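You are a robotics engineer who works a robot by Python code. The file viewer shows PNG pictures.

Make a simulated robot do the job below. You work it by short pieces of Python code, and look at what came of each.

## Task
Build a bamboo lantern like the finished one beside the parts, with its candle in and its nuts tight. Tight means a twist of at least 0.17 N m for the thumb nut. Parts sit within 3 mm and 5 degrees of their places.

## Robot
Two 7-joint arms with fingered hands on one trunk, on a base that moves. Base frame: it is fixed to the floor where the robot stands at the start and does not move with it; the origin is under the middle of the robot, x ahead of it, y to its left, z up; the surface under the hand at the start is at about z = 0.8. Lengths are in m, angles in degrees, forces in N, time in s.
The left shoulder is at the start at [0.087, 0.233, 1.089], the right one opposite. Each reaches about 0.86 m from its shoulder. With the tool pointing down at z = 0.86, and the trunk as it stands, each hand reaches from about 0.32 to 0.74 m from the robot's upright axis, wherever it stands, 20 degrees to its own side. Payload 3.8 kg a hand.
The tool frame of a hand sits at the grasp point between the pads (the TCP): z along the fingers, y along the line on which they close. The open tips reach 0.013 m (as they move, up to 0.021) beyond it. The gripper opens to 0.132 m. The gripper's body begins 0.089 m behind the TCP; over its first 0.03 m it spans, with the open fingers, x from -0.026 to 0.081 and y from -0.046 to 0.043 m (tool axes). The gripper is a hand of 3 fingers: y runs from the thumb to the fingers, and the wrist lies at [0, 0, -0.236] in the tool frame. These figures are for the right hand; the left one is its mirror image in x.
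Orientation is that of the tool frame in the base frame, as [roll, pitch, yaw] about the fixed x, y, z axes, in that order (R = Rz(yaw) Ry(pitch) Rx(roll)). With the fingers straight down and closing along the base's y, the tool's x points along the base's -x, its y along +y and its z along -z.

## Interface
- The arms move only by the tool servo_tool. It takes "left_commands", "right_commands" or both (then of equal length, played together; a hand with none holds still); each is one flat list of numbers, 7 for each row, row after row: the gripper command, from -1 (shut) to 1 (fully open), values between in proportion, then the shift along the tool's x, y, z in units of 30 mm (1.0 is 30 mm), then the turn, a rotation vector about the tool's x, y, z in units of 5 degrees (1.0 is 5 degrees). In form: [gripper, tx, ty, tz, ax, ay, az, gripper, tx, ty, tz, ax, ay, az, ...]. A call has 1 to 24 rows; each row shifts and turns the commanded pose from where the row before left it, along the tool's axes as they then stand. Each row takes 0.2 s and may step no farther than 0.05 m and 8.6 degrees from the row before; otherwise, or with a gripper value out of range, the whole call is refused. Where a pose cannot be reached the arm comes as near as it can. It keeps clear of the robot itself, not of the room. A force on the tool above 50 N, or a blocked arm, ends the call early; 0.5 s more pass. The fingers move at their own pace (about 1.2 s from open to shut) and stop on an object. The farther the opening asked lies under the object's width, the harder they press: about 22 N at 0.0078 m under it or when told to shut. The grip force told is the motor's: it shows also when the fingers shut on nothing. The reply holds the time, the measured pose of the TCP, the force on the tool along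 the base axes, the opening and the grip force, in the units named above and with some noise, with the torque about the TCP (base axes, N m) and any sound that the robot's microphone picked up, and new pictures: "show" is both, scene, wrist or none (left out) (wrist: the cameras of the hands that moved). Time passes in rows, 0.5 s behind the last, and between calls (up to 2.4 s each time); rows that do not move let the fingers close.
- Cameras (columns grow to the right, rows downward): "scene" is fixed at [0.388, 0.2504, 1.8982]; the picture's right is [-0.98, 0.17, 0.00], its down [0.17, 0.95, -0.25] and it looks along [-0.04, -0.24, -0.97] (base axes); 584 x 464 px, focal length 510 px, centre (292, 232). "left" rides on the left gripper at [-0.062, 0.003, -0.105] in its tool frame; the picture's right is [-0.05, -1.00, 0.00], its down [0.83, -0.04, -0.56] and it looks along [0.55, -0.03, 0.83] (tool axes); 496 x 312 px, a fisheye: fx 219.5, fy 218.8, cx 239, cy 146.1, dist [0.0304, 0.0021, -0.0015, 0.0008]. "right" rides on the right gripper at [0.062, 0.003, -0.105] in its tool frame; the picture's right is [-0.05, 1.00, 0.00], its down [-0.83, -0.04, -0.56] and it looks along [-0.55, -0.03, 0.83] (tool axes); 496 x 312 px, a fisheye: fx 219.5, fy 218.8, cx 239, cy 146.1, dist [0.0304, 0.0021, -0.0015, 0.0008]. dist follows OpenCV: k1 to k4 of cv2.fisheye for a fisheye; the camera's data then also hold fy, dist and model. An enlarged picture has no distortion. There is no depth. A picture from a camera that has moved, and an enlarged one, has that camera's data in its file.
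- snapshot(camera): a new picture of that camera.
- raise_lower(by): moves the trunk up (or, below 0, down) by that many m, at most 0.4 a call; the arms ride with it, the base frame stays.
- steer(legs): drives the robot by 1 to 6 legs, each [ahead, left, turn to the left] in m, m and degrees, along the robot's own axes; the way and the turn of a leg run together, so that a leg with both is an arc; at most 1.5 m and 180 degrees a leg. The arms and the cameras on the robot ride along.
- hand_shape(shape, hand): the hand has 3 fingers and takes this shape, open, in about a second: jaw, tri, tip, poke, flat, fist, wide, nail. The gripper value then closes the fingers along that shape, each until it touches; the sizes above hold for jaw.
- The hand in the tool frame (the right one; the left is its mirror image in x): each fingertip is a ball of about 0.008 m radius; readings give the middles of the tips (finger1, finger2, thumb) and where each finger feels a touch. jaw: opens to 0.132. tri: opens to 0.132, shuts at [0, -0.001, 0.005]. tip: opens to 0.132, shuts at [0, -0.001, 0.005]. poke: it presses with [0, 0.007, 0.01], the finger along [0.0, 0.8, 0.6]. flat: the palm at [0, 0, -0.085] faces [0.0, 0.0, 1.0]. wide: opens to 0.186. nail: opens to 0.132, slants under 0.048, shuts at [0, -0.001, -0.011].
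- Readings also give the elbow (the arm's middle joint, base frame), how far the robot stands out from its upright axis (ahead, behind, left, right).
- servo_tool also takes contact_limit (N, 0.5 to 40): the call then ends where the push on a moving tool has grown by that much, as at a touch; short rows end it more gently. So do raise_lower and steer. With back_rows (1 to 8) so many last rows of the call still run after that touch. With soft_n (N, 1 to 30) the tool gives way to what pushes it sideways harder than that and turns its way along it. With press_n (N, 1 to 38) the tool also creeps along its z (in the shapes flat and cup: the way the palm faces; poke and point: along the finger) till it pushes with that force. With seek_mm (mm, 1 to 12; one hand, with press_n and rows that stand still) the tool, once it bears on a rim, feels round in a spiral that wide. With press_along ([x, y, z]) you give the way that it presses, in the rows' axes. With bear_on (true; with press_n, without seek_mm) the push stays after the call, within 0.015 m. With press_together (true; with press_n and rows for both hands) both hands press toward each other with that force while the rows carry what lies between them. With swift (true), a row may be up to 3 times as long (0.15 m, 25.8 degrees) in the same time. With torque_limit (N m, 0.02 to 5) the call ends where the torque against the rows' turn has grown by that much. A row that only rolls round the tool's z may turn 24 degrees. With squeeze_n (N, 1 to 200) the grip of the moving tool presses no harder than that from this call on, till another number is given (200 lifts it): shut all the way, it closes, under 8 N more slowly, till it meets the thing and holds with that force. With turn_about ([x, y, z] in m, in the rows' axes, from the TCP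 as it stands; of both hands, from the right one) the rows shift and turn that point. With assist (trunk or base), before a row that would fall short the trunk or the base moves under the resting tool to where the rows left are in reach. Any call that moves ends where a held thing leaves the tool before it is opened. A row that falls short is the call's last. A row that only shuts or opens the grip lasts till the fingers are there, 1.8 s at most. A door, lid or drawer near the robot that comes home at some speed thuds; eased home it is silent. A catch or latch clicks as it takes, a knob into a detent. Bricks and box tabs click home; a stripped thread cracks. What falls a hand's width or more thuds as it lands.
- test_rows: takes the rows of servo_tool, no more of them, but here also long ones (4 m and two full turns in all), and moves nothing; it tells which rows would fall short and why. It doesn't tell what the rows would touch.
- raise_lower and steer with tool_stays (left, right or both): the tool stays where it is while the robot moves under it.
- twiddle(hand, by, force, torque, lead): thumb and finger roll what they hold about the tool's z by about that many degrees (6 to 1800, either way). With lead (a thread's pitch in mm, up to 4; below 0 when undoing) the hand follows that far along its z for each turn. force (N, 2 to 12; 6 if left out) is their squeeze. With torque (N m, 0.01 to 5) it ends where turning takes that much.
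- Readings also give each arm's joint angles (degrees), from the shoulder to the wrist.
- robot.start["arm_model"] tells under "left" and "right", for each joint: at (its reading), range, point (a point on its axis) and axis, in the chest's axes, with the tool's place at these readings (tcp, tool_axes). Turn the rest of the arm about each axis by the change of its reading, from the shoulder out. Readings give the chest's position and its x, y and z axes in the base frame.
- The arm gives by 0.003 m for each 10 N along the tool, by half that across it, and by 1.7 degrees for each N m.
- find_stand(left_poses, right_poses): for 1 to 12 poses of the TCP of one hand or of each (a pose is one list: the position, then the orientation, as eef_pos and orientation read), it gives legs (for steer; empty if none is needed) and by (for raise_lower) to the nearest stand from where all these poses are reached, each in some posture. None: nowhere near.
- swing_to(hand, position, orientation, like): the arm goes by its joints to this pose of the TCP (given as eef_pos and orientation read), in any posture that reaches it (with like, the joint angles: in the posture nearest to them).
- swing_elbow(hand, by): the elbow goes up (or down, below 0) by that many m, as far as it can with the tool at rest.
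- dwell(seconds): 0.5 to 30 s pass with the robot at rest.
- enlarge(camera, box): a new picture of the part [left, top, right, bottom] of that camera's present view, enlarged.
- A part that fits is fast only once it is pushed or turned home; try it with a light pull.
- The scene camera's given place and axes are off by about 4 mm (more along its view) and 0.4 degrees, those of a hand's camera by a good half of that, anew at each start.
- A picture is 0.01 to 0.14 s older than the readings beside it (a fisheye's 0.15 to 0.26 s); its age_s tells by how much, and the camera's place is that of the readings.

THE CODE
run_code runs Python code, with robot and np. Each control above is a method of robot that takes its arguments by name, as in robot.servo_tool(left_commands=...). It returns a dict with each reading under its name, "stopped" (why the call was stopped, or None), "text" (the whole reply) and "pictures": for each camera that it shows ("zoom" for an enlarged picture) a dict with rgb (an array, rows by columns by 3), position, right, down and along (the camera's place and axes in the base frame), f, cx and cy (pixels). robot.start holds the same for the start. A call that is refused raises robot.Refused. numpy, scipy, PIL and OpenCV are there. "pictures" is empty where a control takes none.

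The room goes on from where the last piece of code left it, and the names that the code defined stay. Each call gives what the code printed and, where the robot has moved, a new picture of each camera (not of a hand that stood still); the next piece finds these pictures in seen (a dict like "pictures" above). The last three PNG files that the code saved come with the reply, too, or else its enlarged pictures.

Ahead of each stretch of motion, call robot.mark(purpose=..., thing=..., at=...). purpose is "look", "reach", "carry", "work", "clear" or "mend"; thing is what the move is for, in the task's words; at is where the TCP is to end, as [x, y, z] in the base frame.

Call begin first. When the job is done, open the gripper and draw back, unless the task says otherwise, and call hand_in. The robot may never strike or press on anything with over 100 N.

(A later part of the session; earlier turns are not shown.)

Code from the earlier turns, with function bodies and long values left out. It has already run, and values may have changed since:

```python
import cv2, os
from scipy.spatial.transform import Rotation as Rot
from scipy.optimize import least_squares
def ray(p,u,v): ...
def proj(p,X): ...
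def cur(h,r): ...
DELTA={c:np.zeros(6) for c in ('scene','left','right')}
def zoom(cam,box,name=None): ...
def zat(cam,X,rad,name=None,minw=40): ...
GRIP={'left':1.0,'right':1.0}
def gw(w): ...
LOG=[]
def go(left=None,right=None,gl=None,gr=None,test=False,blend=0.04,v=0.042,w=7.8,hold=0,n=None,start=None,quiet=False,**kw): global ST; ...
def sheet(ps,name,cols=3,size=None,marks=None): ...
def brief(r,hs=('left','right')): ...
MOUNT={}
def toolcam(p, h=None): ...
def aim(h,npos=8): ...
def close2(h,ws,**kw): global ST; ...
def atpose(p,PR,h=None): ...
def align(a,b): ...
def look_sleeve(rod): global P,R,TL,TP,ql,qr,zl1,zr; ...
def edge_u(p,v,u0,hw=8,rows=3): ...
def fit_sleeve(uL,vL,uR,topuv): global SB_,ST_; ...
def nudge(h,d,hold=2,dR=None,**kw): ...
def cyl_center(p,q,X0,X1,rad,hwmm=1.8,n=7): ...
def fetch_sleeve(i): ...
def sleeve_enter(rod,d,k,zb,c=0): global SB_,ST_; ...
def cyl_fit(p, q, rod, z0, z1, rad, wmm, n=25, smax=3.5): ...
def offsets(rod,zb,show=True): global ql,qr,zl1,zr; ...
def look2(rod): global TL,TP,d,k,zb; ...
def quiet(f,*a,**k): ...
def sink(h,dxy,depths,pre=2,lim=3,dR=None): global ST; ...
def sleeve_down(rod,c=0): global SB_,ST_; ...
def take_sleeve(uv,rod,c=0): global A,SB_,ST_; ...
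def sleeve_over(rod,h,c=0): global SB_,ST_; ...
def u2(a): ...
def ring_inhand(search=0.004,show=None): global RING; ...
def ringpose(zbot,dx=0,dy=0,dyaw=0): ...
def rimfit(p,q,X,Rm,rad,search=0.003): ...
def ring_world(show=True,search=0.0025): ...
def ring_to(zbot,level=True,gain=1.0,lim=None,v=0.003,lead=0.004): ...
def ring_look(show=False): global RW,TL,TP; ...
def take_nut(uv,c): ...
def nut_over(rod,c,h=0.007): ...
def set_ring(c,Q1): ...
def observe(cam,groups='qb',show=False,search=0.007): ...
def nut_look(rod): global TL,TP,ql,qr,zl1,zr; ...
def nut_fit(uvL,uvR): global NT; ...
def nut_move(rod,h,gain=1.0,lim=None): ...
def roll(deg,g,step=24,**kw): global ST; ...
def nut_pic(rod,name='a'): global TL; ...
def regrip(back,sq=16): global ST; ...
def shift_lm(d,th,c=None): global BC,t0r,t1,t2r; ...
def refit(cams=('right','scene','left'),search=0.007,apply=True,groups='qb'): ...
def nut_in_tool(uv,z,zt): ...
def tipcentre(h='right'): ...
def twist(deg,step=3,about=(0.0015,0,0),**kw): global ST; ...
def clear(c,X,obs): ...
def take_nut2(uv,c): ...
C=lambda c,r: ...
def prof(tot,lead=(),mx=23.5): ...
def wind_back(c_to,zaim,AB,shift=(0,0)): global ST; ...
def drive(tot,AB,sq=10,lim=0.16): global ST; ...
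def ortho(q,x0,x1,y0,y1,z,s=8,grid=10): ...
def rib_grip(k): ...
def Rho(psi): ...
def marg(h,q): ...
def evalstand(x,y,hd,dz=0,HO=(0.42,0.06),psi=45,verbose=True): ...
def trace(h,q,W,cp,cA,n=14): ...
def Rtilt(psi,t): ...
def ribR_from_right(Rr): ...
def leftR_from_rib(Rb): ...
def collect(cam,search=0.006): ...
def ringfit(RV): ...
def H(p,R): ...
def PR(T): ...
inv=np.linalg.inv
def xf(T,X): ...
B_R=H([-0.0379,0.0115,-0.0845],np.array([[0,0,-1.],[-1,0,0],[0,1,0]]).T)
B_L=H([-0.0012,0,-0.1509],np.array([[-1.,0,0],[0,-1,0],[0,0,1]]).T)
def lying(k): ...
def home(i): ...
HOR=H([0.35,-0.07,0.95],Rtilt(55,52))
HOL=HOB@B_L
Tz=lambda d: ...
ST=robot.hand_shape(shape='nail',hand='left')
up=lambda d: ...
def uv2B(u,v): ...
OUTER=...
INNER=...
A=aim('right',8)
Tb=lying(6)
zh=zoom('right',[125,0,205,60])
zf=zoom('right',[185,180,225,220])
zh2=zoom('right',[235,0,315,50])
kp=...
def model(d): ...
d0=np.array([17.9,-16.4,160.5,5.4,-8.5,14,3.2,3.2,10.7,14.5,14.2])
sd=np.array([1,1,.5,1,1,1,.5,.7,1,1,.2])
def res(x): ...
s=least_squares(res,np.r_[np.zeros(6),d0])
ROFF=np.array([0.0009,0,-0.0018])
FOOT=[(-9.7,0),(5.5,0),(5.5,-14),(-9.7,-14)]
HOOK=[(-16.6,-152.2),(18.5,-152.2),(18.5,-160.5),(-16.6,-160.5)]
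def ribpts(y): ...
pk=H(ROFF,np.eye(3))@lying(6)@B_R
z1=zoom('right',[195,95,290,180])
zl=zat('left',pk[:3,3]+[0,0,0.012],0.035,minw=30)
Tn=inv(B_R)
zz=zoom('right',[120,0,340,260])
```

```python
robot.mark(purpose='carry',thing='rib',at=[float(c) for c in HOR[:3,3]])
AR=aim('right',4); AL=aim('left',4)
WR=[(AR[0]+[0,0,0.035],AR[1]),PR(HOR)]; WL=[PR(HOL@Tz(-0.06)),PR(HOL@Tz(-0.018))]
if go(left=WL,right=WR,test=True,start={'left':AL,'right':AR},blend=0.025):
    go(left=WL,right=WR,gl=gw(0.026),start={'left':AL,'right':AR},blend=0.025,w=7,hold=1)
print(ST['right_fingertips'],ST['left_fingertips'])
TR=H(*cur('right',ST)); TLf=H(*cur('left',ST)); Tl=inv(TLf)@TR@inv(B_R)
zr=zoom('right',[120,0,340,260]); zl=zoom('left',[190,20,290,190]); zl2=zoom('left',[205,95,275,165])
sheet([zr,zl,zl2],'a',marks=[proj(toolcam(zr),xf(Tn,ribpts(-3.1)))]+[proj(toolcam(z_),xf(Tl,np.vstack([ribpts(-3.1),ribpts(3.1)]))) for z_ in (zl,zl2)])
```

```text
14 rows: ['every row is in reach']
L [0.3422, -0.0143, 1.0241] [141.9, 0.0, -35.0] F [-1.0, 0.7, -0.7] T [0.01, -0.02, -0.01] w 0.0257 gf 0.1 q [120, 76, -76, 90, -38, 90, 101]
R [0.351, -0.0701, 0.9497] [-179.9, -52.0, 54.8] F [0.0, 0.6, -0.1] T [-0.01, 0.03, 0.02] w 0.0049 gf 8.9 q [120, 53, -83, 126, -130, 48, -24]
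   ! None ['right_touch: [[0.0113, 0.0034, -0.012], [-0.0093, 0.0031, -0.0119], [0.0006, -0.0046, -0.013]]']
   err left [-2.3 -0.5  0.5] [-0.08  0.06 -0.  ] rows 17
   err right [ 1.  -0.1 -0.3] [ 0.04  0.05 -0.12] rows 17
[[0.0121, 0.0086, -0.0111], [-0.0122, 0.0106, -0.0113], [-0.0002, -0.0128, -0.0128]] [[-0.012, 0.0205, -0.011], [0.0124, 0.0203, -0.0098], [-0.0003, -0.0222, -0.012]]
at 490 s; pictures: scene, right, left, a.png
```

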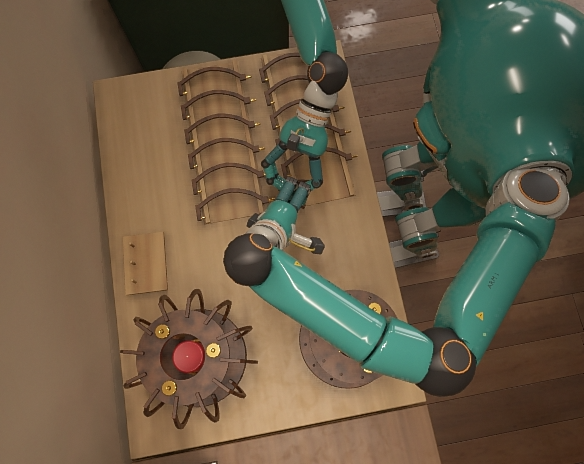

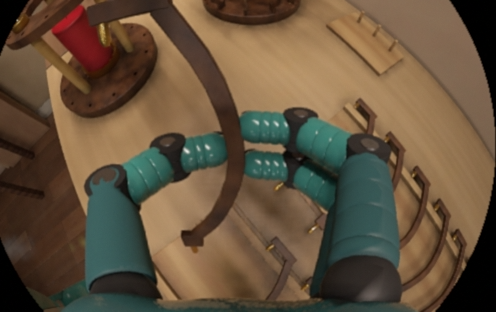

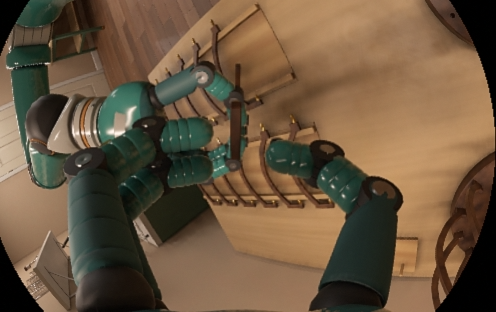

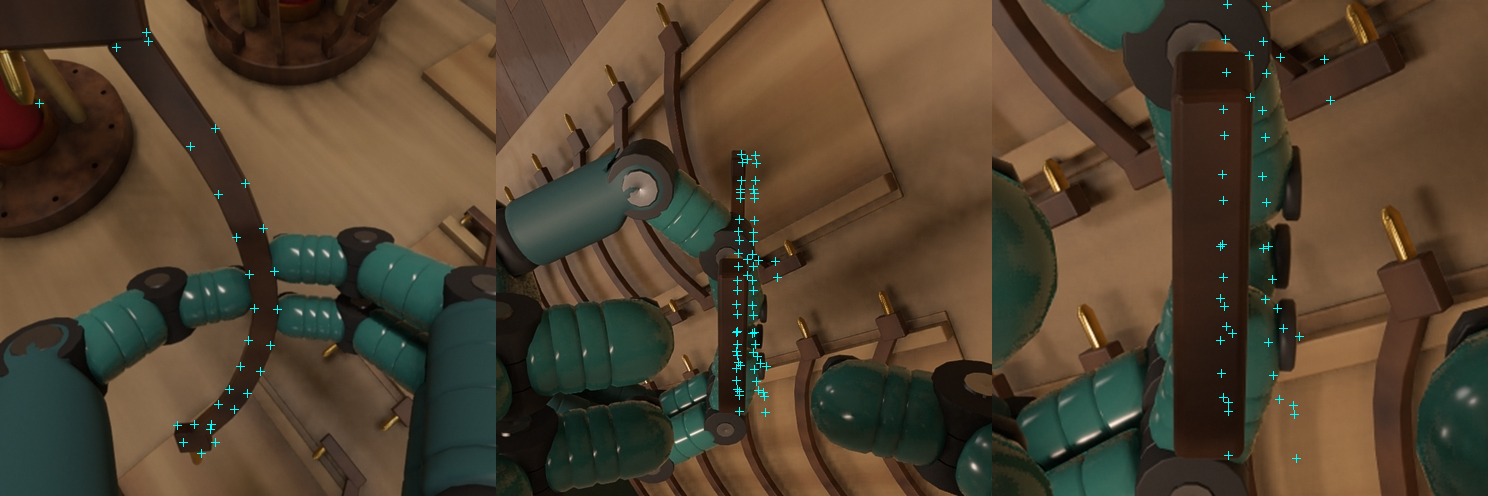

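```python
def bright(p,g=1.8):
    q=dict(p); q['rgb']=(255*(np.asarray(p['rgb'])/255.)**(1/g)).astype(np.uint8); return q
zf=zoom('left',[220,50,256,86]); zh=zoom('left',[200,95,272,167]); 
zr1=zoom('right',[80,0,180,60]); zr2=zoom('right',[172,220,212,260])
sheet([bright(zf),bright(zh),bright(zr1),bright(zr2)],'a',cols=2)
```

```text
at 490 s; pictures: a.png
```

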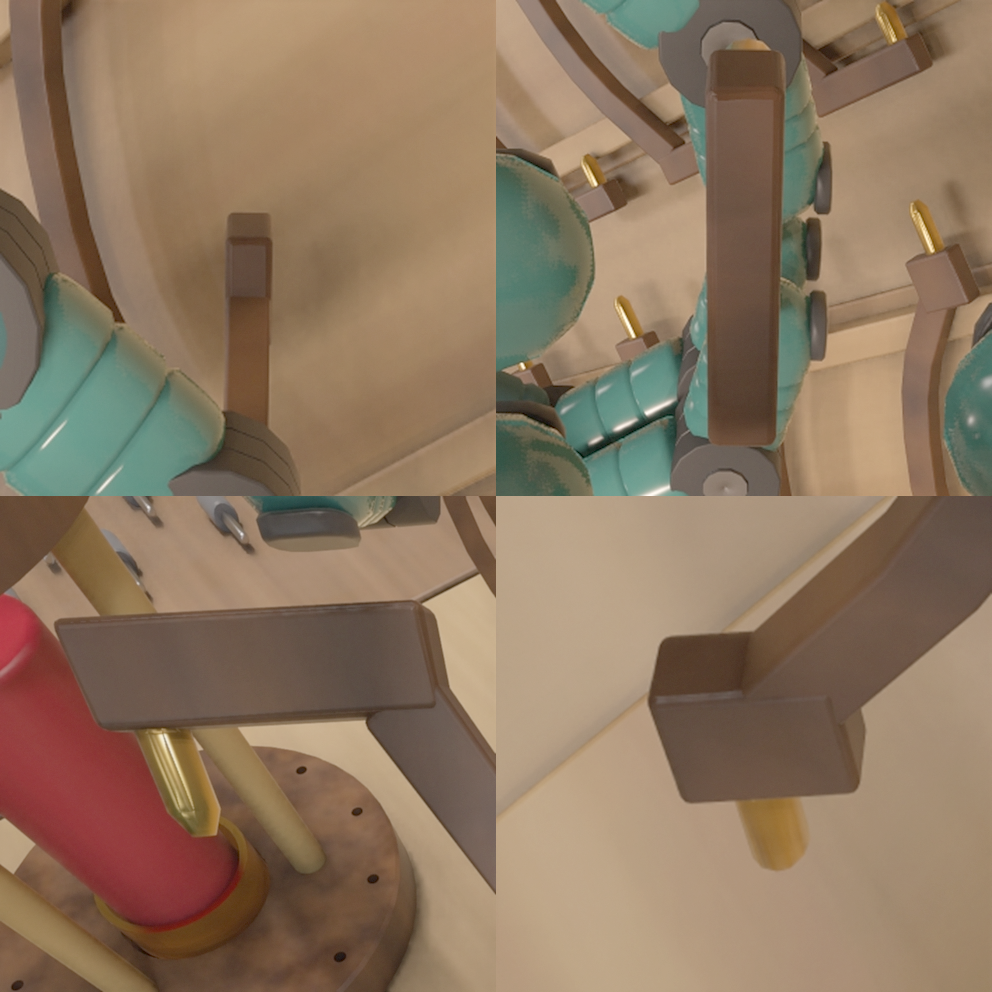

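```python
TH=3.05
KP={'hibL':(18.5,-TH,-152.2),'hibR':(18.5,TH,-152.2),'hitL':(18.5,-TH,-160.5),'hitR':(18.5,TH,-160.5),'hotL':(-16.6,-TH,-160.5),'hotR':(-16.6,TH,-160.5),'hobL':(-16.6,-TH,-152.2),
    'fibL':(5.5,-TH,0),'fibR':(5.5,TH,0),'fitL':(5.5,-TH,-14),'fitR':(5.5,TH,-14),'fobL':(-9.7,-TH,0),'hp':(14.15,0,-141.8),'fp':(0,0,15.1)}
KP={k:np.array(v)/1000 for k,v in KP.items()}
print(proj(toolcam(zh),xf(Tl,[KP['hibL'],KP['hibR']])))
def dT(x): return H(np.array(x[:3])/1000,Rot.from_rotvec(np.radians(x[3:6])).as_matrix())
def fit2(obsL,obsR,Tl0,Tr0,rel):
    def res(x):
        a=Tl0@H([0,0,-0.156],np.eye(3))@dT(x[:6])@H([0,0,0.156],np.eye(3)); b=Tr0@dT(x[6:]); r=[]
        for z_,n,uv in obsL: r.append((proj(toolcam(z_),xf(a,KP[n]))[0]-uv)/1.5)
        for z_,n,uv in obsR: r.append((proj(toolcam(z_),xf(b,KP[n]))[0]-uv)/1.5)
        E=H([0,0,0.156],np.eye(3))@inv(a)@rel@b@H([0,0,-0.156],np.eye(3))
        r.append(E[:3,3]/0.002); r.append(np.degrees(Rot.from_matrix(E[:3,:3]).as_rotvec())/0.25)
        res.out=(a,b,E); return np.concatenate(r)
    s=least_squares(res,np.zeros(12)); r=res(s.x); a,b,E=res.out
    print('resid',(r[:-6]*1.5).round(0).tolist()); print('arm-arm mismatch',(E[:3,3]*1000).round(1),np.degrees(Rot.from_matrix(E[:3,:3]).as_rotvec()).round(2)); return a,b
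def show(T,ref,pt=(0,0,-0.156)):
    E=H(-np.array(pt),np.eye(3))@ref@T@H(pt,np.eye(3)); return (E[:3,3]*1000).round(2),np.degrees(Rot.from_matrix(E[:3,:3]).as_rotvec()).round(2)
oL=[(zf,'fibL',(228,213)),(zf,'fibR',(271,213)),(zf,'fitL',(226,239)),(zf,'fitR',(273,239)),(zh,'hibL',(214,50)),(zh,'hibR',(288,51)),(zh,'hitL',(210,92)),(zh,'hitR',(289,93)),(zh,'hotL',(211,444)),(zh,'hotR',(280,445))]
oR=[(zr1,'hitL',(52,123)),(zr1,'hotL',(423,103)),(zr1,'hobL',(437,209)),(zr1,'hibL',(99,234)),(zr1,'hp',(205,339)),(zr2,'fitL',(151,203)),(zr2,'fibL',(186,308)),(zr2,'fobL',(363,298)),(zr2,'fp',(283,369))]
a,b=fit2(oL,oR,Tl,Tn,inv(TLf)@TR)
print('rib vs left nominal (rib axes, at hook)',show(a,B_L)); print('rib vs right nominal (at belly)',show(b,B_R,(-0.0379,0,-0.0845)))
```

```text
[[286.2054  53.9397]
 [357.9273  57.2989]]
resid [-0.0, -0.0, 1.0, 1.0, -0.0, -1.0, -1.0, 0.0, 0.0, -0.0, -0.0, 0.0, 1.0, -0.0, -1.0, 0.0, 2.0, -0.0, -1.0, 0.0, 2.0, -0.0, -5.0, 2.0, 2.0, 3.0, 1.0, -5.0, -1.0, -1.0, -2.0, 6.0, -3.0, -1.0, 4.0, -0.0, 2.0, -5.0]
arm-arm mismatch [-1.6 -0.1  1.4] [0.1  0.17 0.  ]
rib vs left nominal (rib axes, at hook) (array([-1.77, -3.16, 15.5 ]), array([-0.46,  0.62, -1.82]))
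rib vs right nominal (at belly) (array([ 0.2 , -3.96,  0.21]), array([-0.25,  0.67, -1.87]))
at 490 s; pictures: none, as the robot has not moved
```

```python
robot.mark(purpose='reach',thing='rib',at=[float(c) for c in HOL[:3,3]])
AL=aim('left',8); TA=H(*AL); G=TA@a@B_L
go(left=[PR(G@Tz(-0.009)),PR(G)],start={'left':AL},v=0.006,blend=0.004,hold=1)
Tl=inv(B_L)
zh=zoom('left',[200,112,272,184]); zr1=zoom('right',[80,0,180,60]); zf=zoom('left',[220,50,256,86])
names=['hibL','hibR','hitL','hitR','hotL','hotR','fibL','fibR','fitL','fitR']
M=xf(Tl,[KP[n] for n in names])
sheet([bright(zh),bright(zf),bright(zr1)],'a',marks=[proj(toolcam(zh),M),proj(toolcam(zf),M),None]); print(proj(toolcam(zh),M[:6]).round(0),proj(toolcam(zf),M[6:]).round(0))
```

```text
L [0.3384, -0.0251, 1.013] [142.4, 1.6, -34.0] F [-0.2, -0.3, 0.5] T [0.0, 0.0, -0.01] w 0.0257 gf 0.0 q [120, 75, -77, 92, -39, 89, 104]
   ! None ['right_touch: [[0.0116, 0.0034, -0.0116], [-0.0098, 0.0043, -0.0118], [0.001, -0.0054, -0.0112]]']
   err left [-0.6 -0.6 -0.3] [-0.09  0.01 -0.07] rows 6
[[259. -11.]
 [342.  -7.]
 [259.  40.]
 [347.  43.]
 [239. 425.]
 [313. 428.]] [[243. 239.]
 [289. 242.]
 [242. 266.]
 [291. 269.]]
at 491 s; pictures: scene, left, a.png
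```

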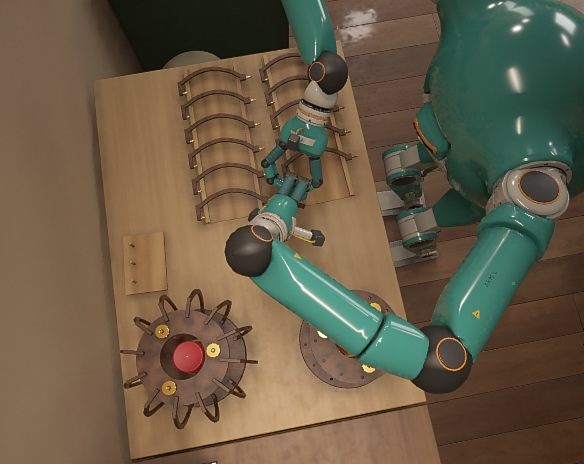

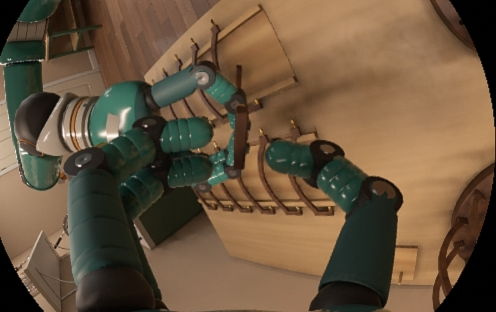

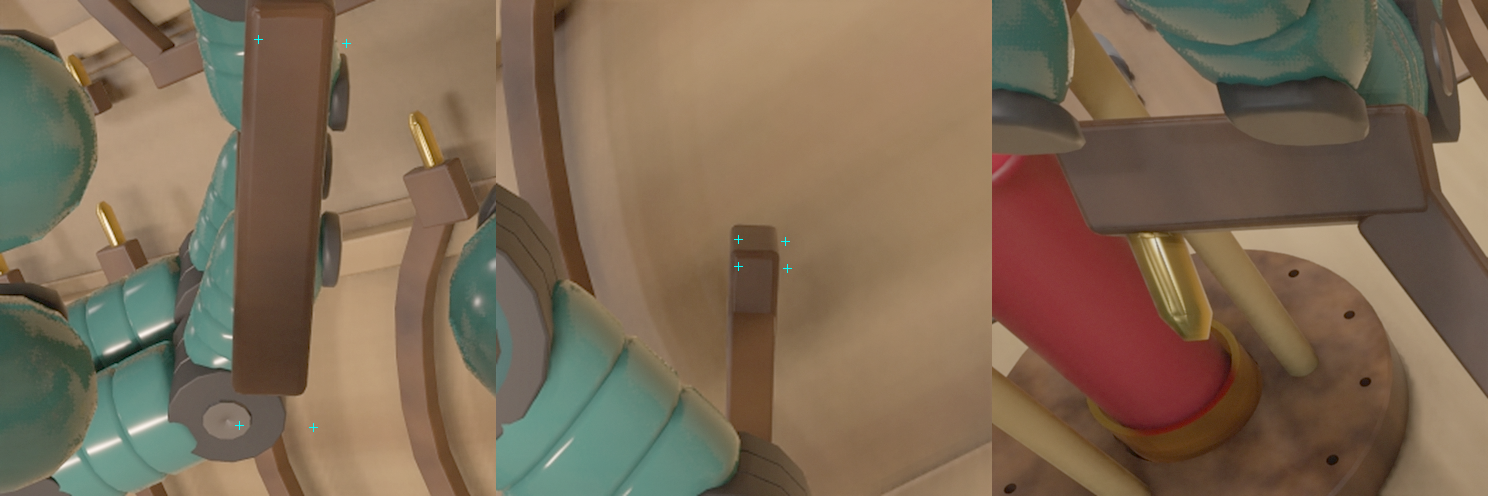

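```python
zr3=zoom('right',[55,0,185,70])
def onplane(q,uv,T,ax,val):
    o,d=ray(q,*uv); Ti=inv(T); o=xf(Ti,o)[0]; d=Ti[:3,:3]@d; return o+d*(val-o[ax])/d[ax]
for uv in [(1300-992,143),(1228-992+5,122),(1368-992,128)]: print((onplane(toolcam(zr1),uv,b,1,-0.016)*1000).round(1))
TR=H(*cur('right',ST)); TLf=H(*cur('left',ST)); E=inv(b)@inv(TR)@TLf
print('left tool in rib frame by readings',(E[:3,3]*1000).round(1)); tips=np.array(ST['left_fingertips']); print((xf(E,tips)*1000).round(1))
zl=zoom('left',[150,95,330,205])
sheet([bright(zr3),bright(zl)],'a',marks=[np.vstack([proj(toolcam(zr3),xf(b@E,np.vstack([tips,tips+[0,0,0.0085]]))),proj(toolcam(zr3),xf(b,ribpts(-3.05)))]),proj(toolcam(zl),np.vstack([C(t_,0.008) for t_ in tips]))])
```

```text
[ -10.3  -16.  -156.4]
[  -5.4  -16.  -157.9]
[ -16.2  -16.  -157.1]
left tool in rib frame by readings [  -0.9    1.  -152.3]
[[  11.2  -19.5 -163.1]
 [ -13.2  -19.3 -162.1]
 [  -0.5   23.2 -164.4]]
Traceback (most recent call last):
  File "code216", line 8, in <module>
    sheet([bright(zr3),bright(zl)],'a',marks=[np.vstack([proj(toolcam(zr3),xf(b@E,np.vstack([tips,tips+[0,0,0.0085]]))),proj(toolcam(zr3),xf(b,ribpts(-3.05)))]),proj(toolcam(zl),np.vstack([C(t_,0.008) for t_ in tips]))])
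                                                                                                                                                                                             ~^^^^^^^^^^
  File "code172", line 3, in <lambda>
    t=np.linspace(0,2*np.pi,12,endpoint=False); C=lambda c,r: np.array(c)+r*np.stack([np.cos(t),np.sin(t),0*t],1)
                                                                            ~~~~~~~~^^^^^^^^^^^^^^^^^^^^^^^^^^^^^
numpy.exceptions.AxisError: axis 1 is out of bounds for array of dimension 1
at 491 s; pictures: 3260_zoom.png, 3261_zoom.png
```

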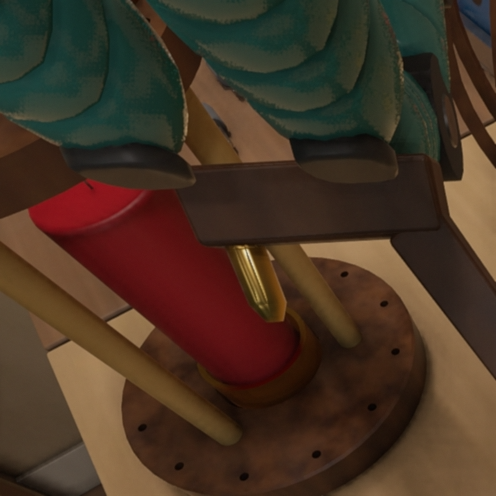

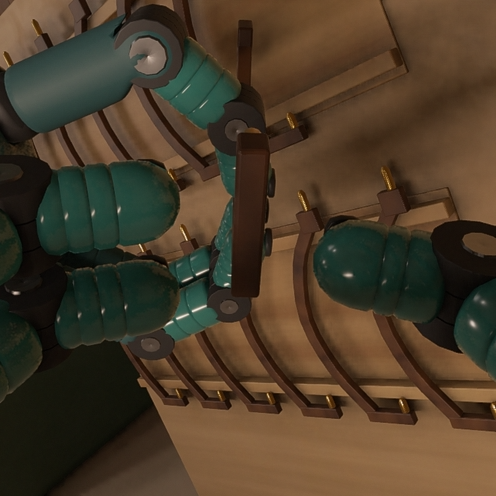

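```python
def C(c,r,n=12):
    tt=np.linspace(0,2*np.pi,n,endpoint=False); return np.array(c)+r*np.stack([np.cos(tt),np.sin(tt),0*tt],1)
def ballring(q,c,r=0.008):
    d=np.array(c)-q['position']; d/=np.linalg.norm(d); e1=np.cross(d,[0.3,0.2,0.9]); e1/=np.linalg.norm(e1); e2=np.cross(d,e1)
    return proj(q,[c+r*(np.cos(a_)*e1+np.sin(a_)*e2) for a_ in np.linspace(0,6.283,16,endpoint=False)])
zl=zoom('left',[175,105,305,200]); q=toolcam(zl); qr=toolcam(zr3)
sheet([bright(zr3),bright(zl)],'a',marks=[np.vstack([ballring(qr,c_) for c_ in xf(b@E,tips)]+[proj(qr,xf(b,ribpts(-3.05)))]),np.vstack([ballring(q,c_) for c_ in tips])])
print(MOUNT['left'][0],MOUNT['right'][0])
```

```text
[-0.0654  0.0049 -0.1021] [ 0.0618  0.0049 -0.1041]
at 491 s; pictures: a.png
```

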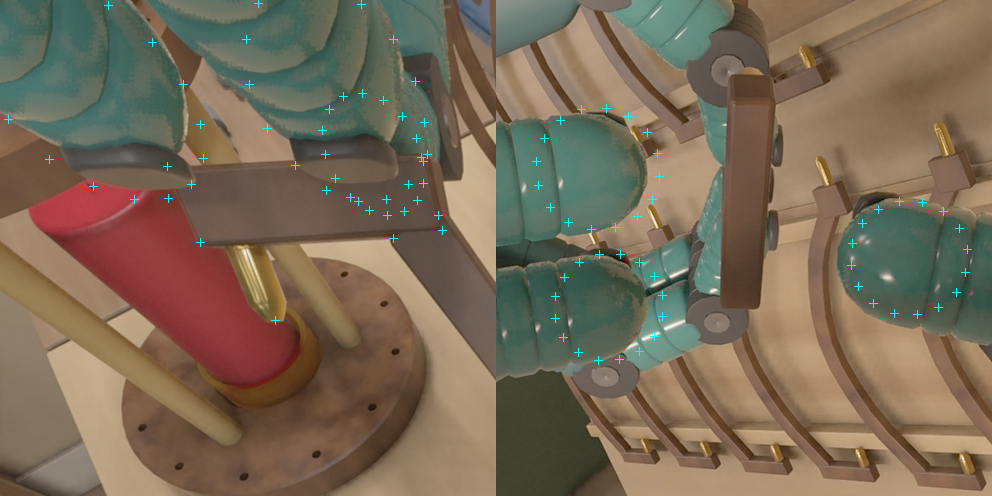

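```python
q=toolcam(zl)
def atz(q,uv,zt): o,d=ray(q,*uv); return (o+d*(zt-o[2])/d[2])*1000
for uv,zt in (((88,178),-0.011),((95,310),-0.010),((400,262),-0.012)): print('ball',atz(q,uv,zt).round(1))
for zt in (-0.009,-0.0065,-0.004): print(zt,'hook ends',atz(q,(255,95),zt).round(1),atz(q,(244,307),zt).round(1))
print(tips, DELTA['left'],DELTA['right'])
zA=zoom('left',[160,105,230,200]); zB=zoom('left',[255,125,315,185]); zC=zoom('right',[60,0,130,40])
sheet([bright(zA),bright(zB),bright(zC)],'a',marks=[np.vstack([ballring(toolcam(zA),c_) for c_ in tips]),np.vstack([ballring(toolcam(zB),c_) for c_ in tips]),None])
```

```text
ball [-10.6  22.5 -11. ]
ball [ 13.  23. -10.]
ball [  0.5 -20.6 -12. ]
-0.009 hook ends [-22.6   1.1  -9. ] [12.2  0.8 -9. ]
-0.0065 hook ends [-21.5   1.   -6.5] [14.3  0.7 -6.5]
-0.004 hook ends [-20.3   0.9  -4. ] [16.4  0.5 -4. ]
[[-0.012   0.0205 -0.011 ]
 [ 0.0124  0.0203 -0.0098]
 [-0.0003 -0.0222 -0.012 ]] [-0.0005 -0.0034 -0.0001 -0.0011  0.0011  0.0032] [ 0.0014 -0.0001 -0.0004  0.0013 -0.0019 -0.001 ]
at 491 s; pictures: a.png
```

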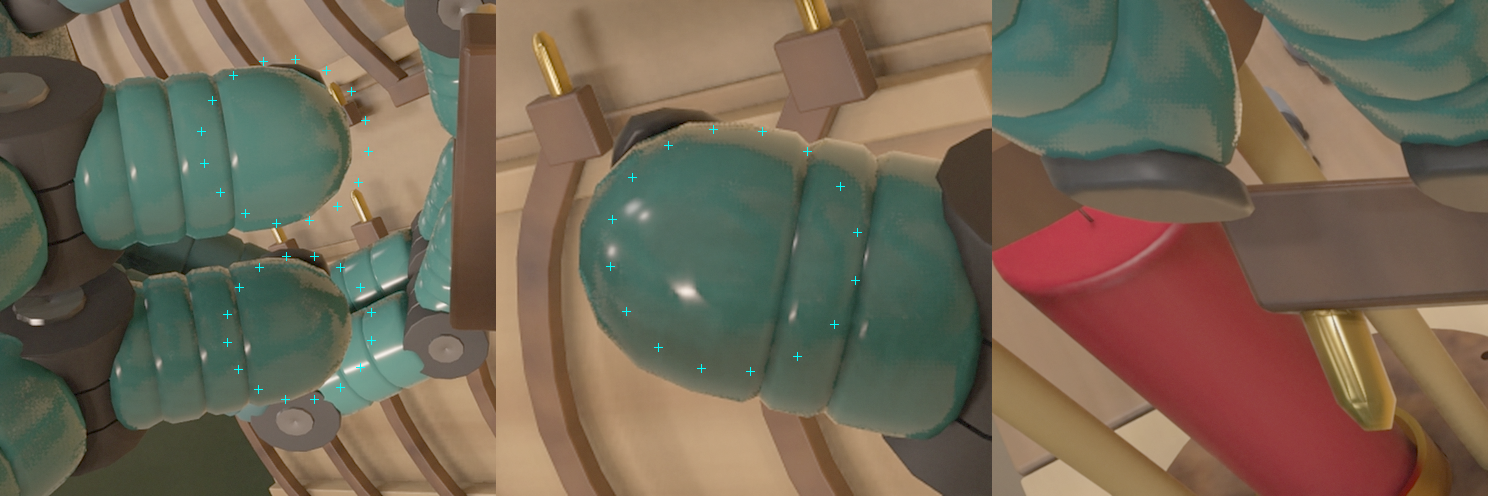

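```python
g=gw(0.026)
ST=robot.servo_tool(left_commands=[g,-0.5/30,0,1.5/30,0,0,0]+[gw(0.018),0,0,1.3/30,0,0,0]+[gw(0.012),0,0,0,0,0,0]+[-1,0,0,0,0,0,0],squeeze_n=10); GRIP['left']=-1; LOG.append(ST['text']); brief(ST); print(ST['left_fingertips'])
zr1=zoom('right',[70,0,180,60]); zh=zoom('left',[200,105,280,185]); zf=zoom('left',[220,50,256,86])
M=xf(Tl,[KP[n] for n in names])
sheet([bright(zh),bright(zf),bright(zr1)],'a',marks=[proj(toolcam(zh),M),proj(toolcam(zf),M),proj(toolcam(zr1),xf(b,ribpts(-3.05)))])
```

```text
L [0.3367, -0.0264, 1.0121] [142.4, 1.6, -34.0] F [-0.03, 0.37, 0.22] T [0.02, -0.05, -0.01] w 0.0034 gf 9.6 q [120, 75, -77, 93, -39, 88, 104]
R [0.351, -0.0702, 0.9496] [-179.8, -51.8, 54.6] F [-0.11, -0.3, -0.23] T [0.0, -0.02, -0.01] w 0.0048 gf 9.2 q [120, 53, -83, 126, -130, 48, -24]
   ! None ['left_touch: [[-0.0126, 0.0025, -0.0101], [0.0123, 0.0023, -0.0098], [-0.0011, -0.0039, -0.009]]', 'right_touch: [[0.0109, 0.0025, -0.0122], [-0.0102, 0.0037, -0.0114], [0.0008, -0.005, -0.0119]]']
[[-0.0108, 0.008, -0.0113], [0.0117, 0.0078, -0.0112], [0.0003, -0.0097, -0.0129]]
at 494 s; pictures: scene, left, a.png
```

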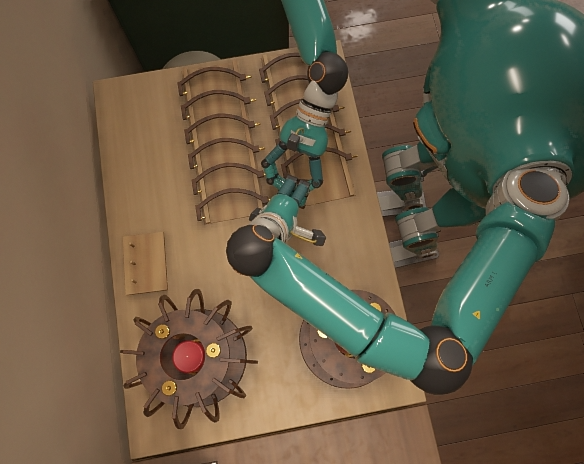

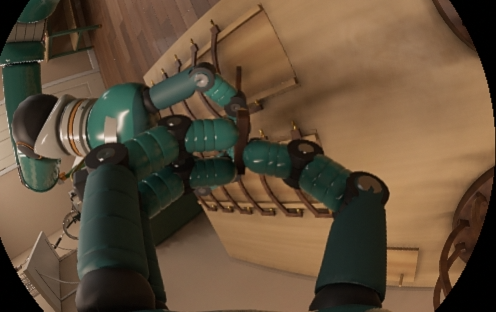

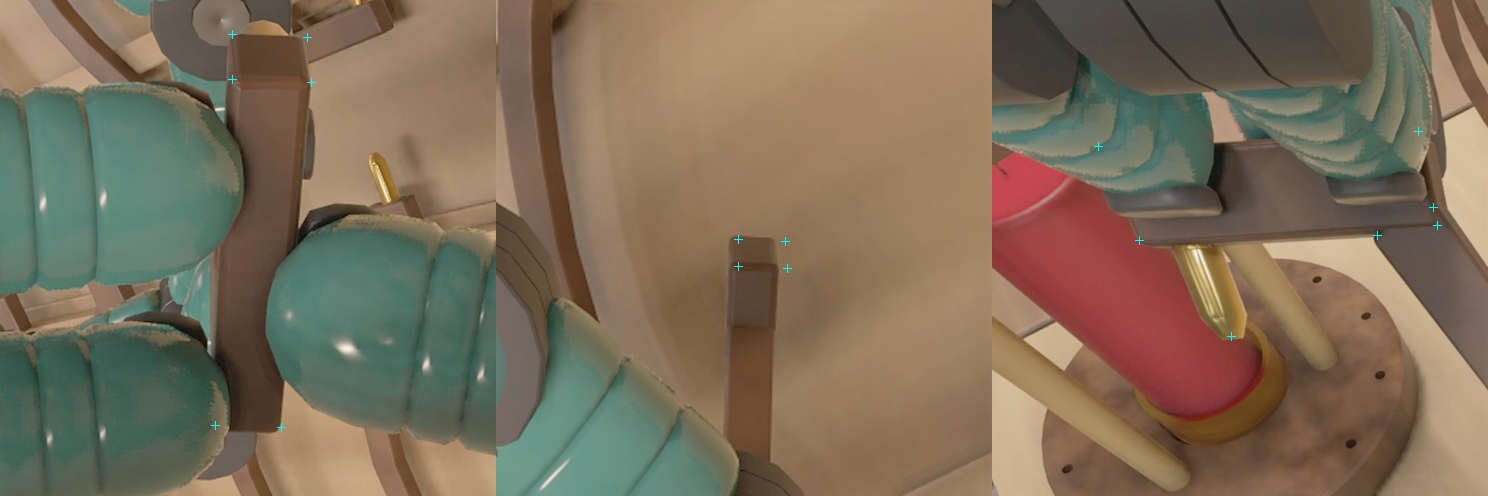

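```python
robot.mark(purpose='clear',thing='rib',at=[float(c) for c in (HOR@Tz(-0.04))[:3,3]])
g=gw(0.026)
ST=robot.servo_tool(right_commands=[g,0,0,0,0,0,0]+[g,0,0,-0.3,0,0,0]+[g,0,0,-0.6,0,0,0]+[g,0,0,-0.4,0,0,0]); GRIP['right']=g; LOG.append(ST['text']); brief(ST); print(ST['left_fingertips'])
zh=zoom('left',[200,105,280,185]); zf=zoom('left',[220,50,256,86]); zr=zoom('right',[100,0,260,230])
sheet([bright(zh),bright(zf),bright(zr)],'a',marks=[proj(toolcam(zh),M),proj(toolcam(zf),M),None])
print(proj(toolcam(zh),M[:6]).round(0).tolist(),proj(toolcam(zf),M[6:]).round(0).tolist())
```

```text
L [0.3366, -0.0273, 1.011] [142.4, 1.7, -34.0] F [-0.1, -1.0, 0.4] T [0.01, 0.02, 0.0] w 0.001 gf 10.1 q [119, 75, -77, 93, -39, 88, 104]
R [0.3329, -0.0947, 0.9734] [-179.8, -52.0, 54.9] F [0.1, -0.6, -0.4] T [-0.03, 0.02, -0.03] w 0.0256 gf 0.0 q [122, 59, -82, 132, -127, 48, -25]
   ! None ['left_touch: [[-0.0115, 0.0025, -0.0046], [0.0109, 0.0019, -0.005], [-0.0003, -0.0041, -0.0043]]']
[[-0.0108, 0.008, -0.0113], [0.0123, 0.0075, -0.0106], [-0.0001, -0.0104, -0.012]]
[[233.0, 34.0], [307.0, 38.0], [233.0, 80.0], [312.0, 83.0], [215.0, 425.0], [282.0, 428.0]] [[243.0, 239.0], [289.0, 242.0], [242.0, 266.0], [291.0, 269.0]]
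at 496 s; pictures: scene, right, a.png
```

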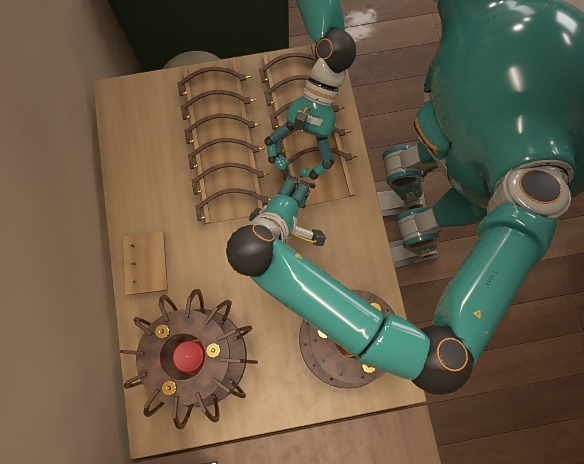

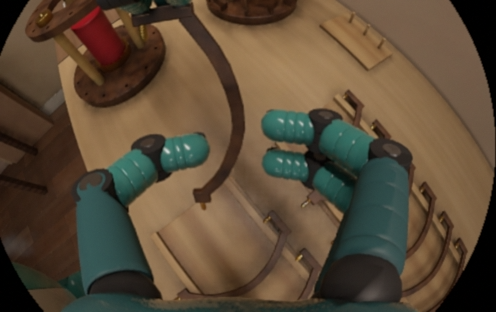

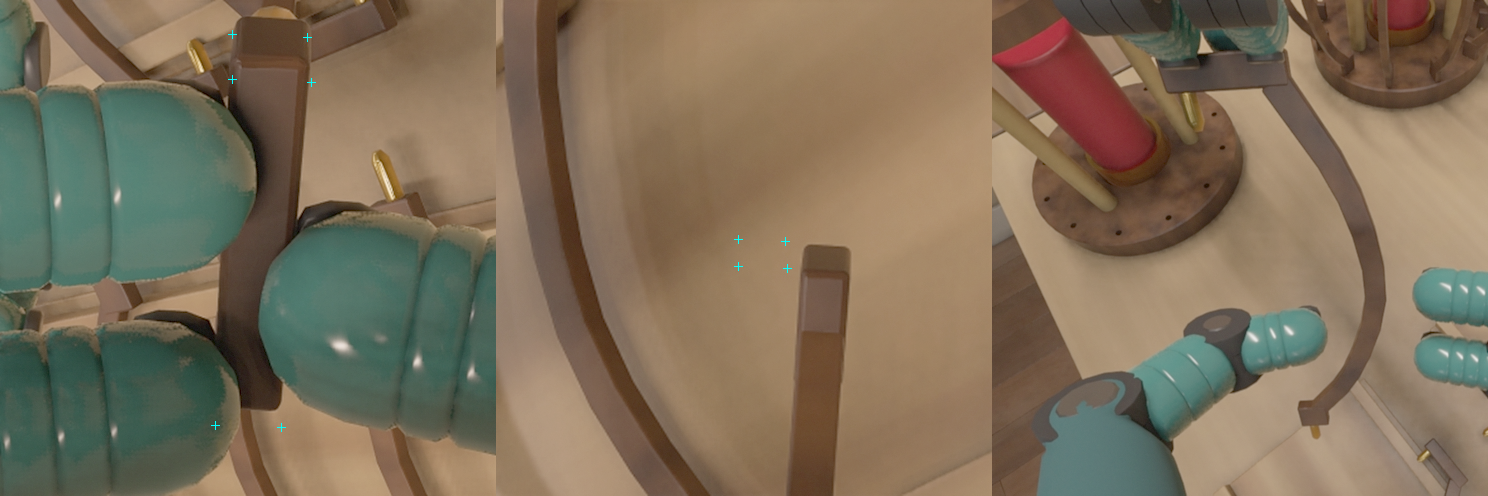

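```python
zr0=zoom('right',[125,0,205,50])
ST=robot.dwell(seconds=1.0); brief(ST,['left']); print(ST['left_fingertips'])
zh2=zoom('left',[200,105,280,185]); zf2=zoom('left',[220,50,256,86]); zr2=zoom('right',[125,0,205,50])
sheet([bright(zh2),bright(zf2),bright(zr2),bright(zh),bright(zf),bright(zr0)],'a')
```

```text
L [0.3366, -0.0273, 1.0109] [142.4, 1.6, -34.0] F [-0.2, -0.12, -0.23] T [0.02, 0.01, 0.03] w 0.001 gf 9.6 q [119, 75, -77, 93, -39, 88, 104]
   ! None ['left_touch: [[-0.0103, 0.0017, -0.0049], [0.0109, 0.0021, -0.0046], [0.0, -0.0043, -0.0037]]']
[[-0.0108, 0.008, -0.0113], [0.0123, 0.0075, -0.0106], [-0.0001, -0.0104, -0.012]]
at 497 s; pictures: scene, a.png
```

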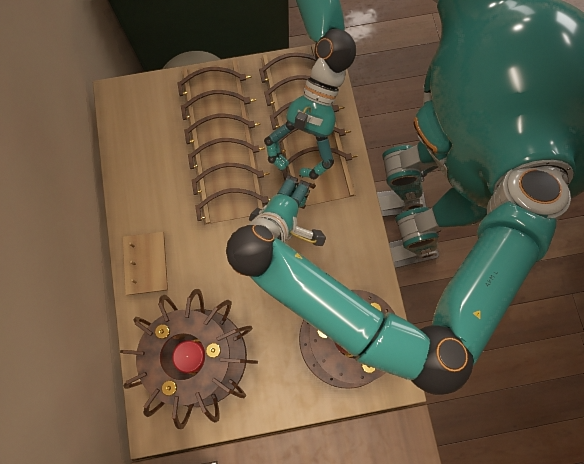

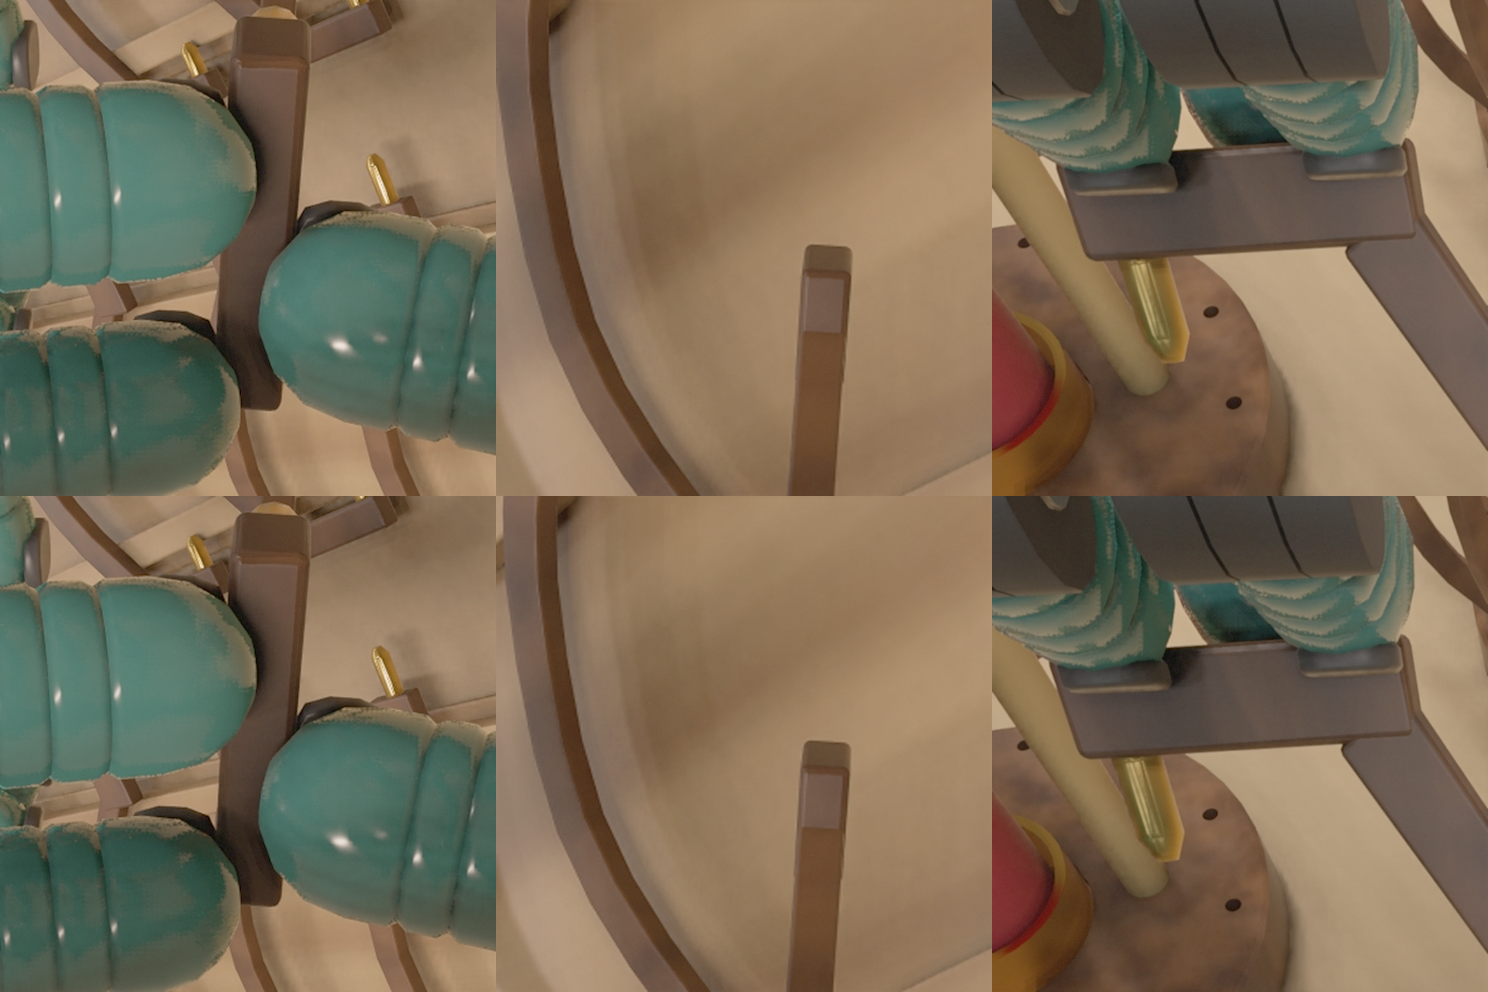

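```python
def end_of_strip(p,uv0,wpx,su=60,sv=50,L=50):
    # top end of a dark upright strip of width wpx near uv0 (zoom px): returns left/right corner and score
    g=cv2.GaussianBlur(np.asarray(p['rgb']).astype(np.float32)**0.6,(0,0),0.9)
    gx=np.linalg.norm(cv2.Sobel(g,cv2.CV_32F,1,0,ksize=3),axis=2); gy=np.linalg.norm(cv2.Sobel(g,cv2.CV_32F,0,1,ksize=3),axis=2)
    gx=np.minimum(gx,14); gy=np.minimum(gy,14); Hh,Ww=gx.shape; best=(-1,)
    cgy=np.cumsum(gy,1)
    vs=np.arange(max(14,int(uv0[1]-sv)),min(Hh-L-2,int(uv0[1]+sv))); us=np.arange(max(8,int(uv0[0]-su-wpx/2)),min(Ww-int(wpx)-12,int(uv0[0]+su-wpx/2)))
    for sl in (-0.06,-0.03,0.0):
        Ms=np.float32([[1,-sl,sl*uv0[1]],[0,1,0]]); gs=cv2.warpAffine(gx,Ms,(Ww,Hh)); cg=np.cumsum(gs,0)
        side=(cg[vs+L]-cg[vs+6])/(L-6); above=(cg[vs-3]-cg[vs-13])/10
        for w in range(int(wpx)-4,int(wpx)+5):
            top=(cgy[vs][:,us+w-6]-cgy[vs][:,us+6])/(w-12)
            sc=side[:,us]+side[:,us+w]+1.2*top-0.5*(above[:,us]+above[:,us+w])
            i,j=np.unravel_index(sc.argmax(),sc.shape)
            if sc[i,j]>best[0]: best=(sc[i,j],us[j]+sl*(vs[i]-uv0[1]),vs[i],w,sl)
    sc,u,v,w,sl=best; return np.array([u+0.5,v+0.5]),np.array([u+w+0.5,v+0.5]),round(float(sc),1)
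def inhand(T0,su=(25,170),pic='a',boxes=([200,95,280,175],[212,42,264,94])):
    zh=zoom('left',boxes[0]); zf=zoom('left',boxes[1]); ob=[]; mk=[]
    for z_,a_,b_,s_,L in ((zh,'hibL','hibR',su[0],45),(zf,'fibL','fibR',su[1],45)):
        uv=proj(toolcam(z_),xf(T0,[KP[a_],KP[b_]])); l,r,sc=end_of_strip(z_,uv.mean(0),np.linalg.norm(uv[1]-uv[0]),su=s_,sv=45,L=L)
        ob.append((z_,(KP[a_]+KP[b_])/2,(l+r)/2)); mk.append(np.array([l,r])); print('  ',a_,((l+r)/2).round(1),'w',round(r[0]-l[0]),'exp',np.linalg.norm(uv[1]-uv[0]).round(),'score',sc,end=';')
    mk_=lambda x:T0@H([0,0,-0.156],np.eye(3))@dT([x[0],x[1],0,x[2],x[3],0])@H([0,0,0.156],np.eye(3))
    s=least_squares(lambda x:np.concatenate([proj(toolcam(z_),xf(mk_(x),X))[0]-uv for z_,X,uv in ob]),np.zeros(4)); T=mk_(s.x)
    print(' -> hook dx dy, swing',s.x.round(2),'foot tip shift',((xf(T,KP['fp'])-xf(T0,KP['fp']))*1000).round(1))
    Mh=xf(T,[KP[n] for n in ('hitL','hitR','hotL','hotR','fitL','fitR')])
    if pic: sheet([bright(zh),bright(zf)],pic,marks=[np.vstack([mk[0],proj(toolcam(zh),Mh[:4])]),np.vstack([mk[1],proj(toolcam(zf),Mh[4:])])])
    return T
oL=[(zf2,'fibL',(308,245)),(zf2,'fibR',(356,247)),(zf2,'fitL',(304,272)),(zf2,'fitR',(356,275)),(zh2,'hibL',(237,15)),(zh2,'hibR',(311,19)),(zh2,'hitL',(232,62)),(zh2,'hitR',(311,66)),(zh2,'hotR',(282,410))]
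def res(x):
    T=Tl@H([0,0,-0.156],np.eye(3))@dT(x)@H([0,0,0.156],np.eye(3)); return np.concatenate([(proj(toolcam(z_),xf(T,KP[n]))[0]-uv) for z_,n,uv in oL]+[[(x[2]-2.7)/0.3]])
s=least_squares(res,np.zeros(6)); print(s.x.round(2),s.fun.round(1))
TN0=Tl@H([0,0,-0.156],np.eye(3))@dT([0,0,2.7,0,0,s.x[5]])@H([0,0,0.156],np.eye(3))
Th=inhand(TN0,pic='b')
hole=10
def off(i,d,h): return H([0,0,h],np.eye(3))@home(i)@H([-d,0,0],np.eye(3))
robot.mark(purpose='carry',thing='rib',at=[float(c) for c in (home(hole)@inv(Th))[:3,3]])
AL=aim('left',4); G=off(hole,0.085,0.035)@inv(Th)
if go(left=[PR(G)],test=True,start={'left':AL}): go(left=[PR(G)],start={'left':AL},v=0.025,w=6.5,hold=1)
Th2=inhand(TN0)
```

```text
[ 0.41  0.25  2.32 -3.15 -0.47 -0.25] [ 1.   0.3 -1.1  1.   1.9 -0.8 -1.9 -1.   0.9  2.3 -0.2  2.8  0.3 -2.6 -1.1 -1.7  0.2 -0.4 -1.3]
   hibL [271.5  81.5] w 72 exp 72.0 score 33.4;   fibL [331.4 252.5] w 49 exp 45.0 score 44.3; -> hook dx dy, swing [ 0.46  0.03 -3.24 -0.48] foot tip shift [[ 0.9 -9.7 -0.3]]
8 rows: ['every row is in reach']
L [0.3566, 0.0722, 1.0107] [176.9, 0.5, -63.3] F [-0.6, 0.1, -0.1] T [-0.03, 0.01, 0.0] w 0.0009 gf 9.6 q [126, 80, -76, 103, -67, 100, 81]
   ! None ['left_touch: [[-0.0109, 0.002, -0.0039], [0.0116, 0.0025, -0.0045], [-0.0006, -0.0042, -0.0041]]']
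   err left [ 2.   0.2 -0.3] [ 0.1  -0.11  0.03] rows 10
   hibL [269.5  80.5] w 76 exp 72.0 score 43.1;   fibL [301.3 250.5] w 48 exp 45.0 score 44.3; -> hook dx dy, swing [ 0.54 -0.04 -1.78 -0.5 ] foot tip shift [[ 0.9 -5.3 -0.1]]
at 499 s; pictures: scene, left, b.png, a.png
```

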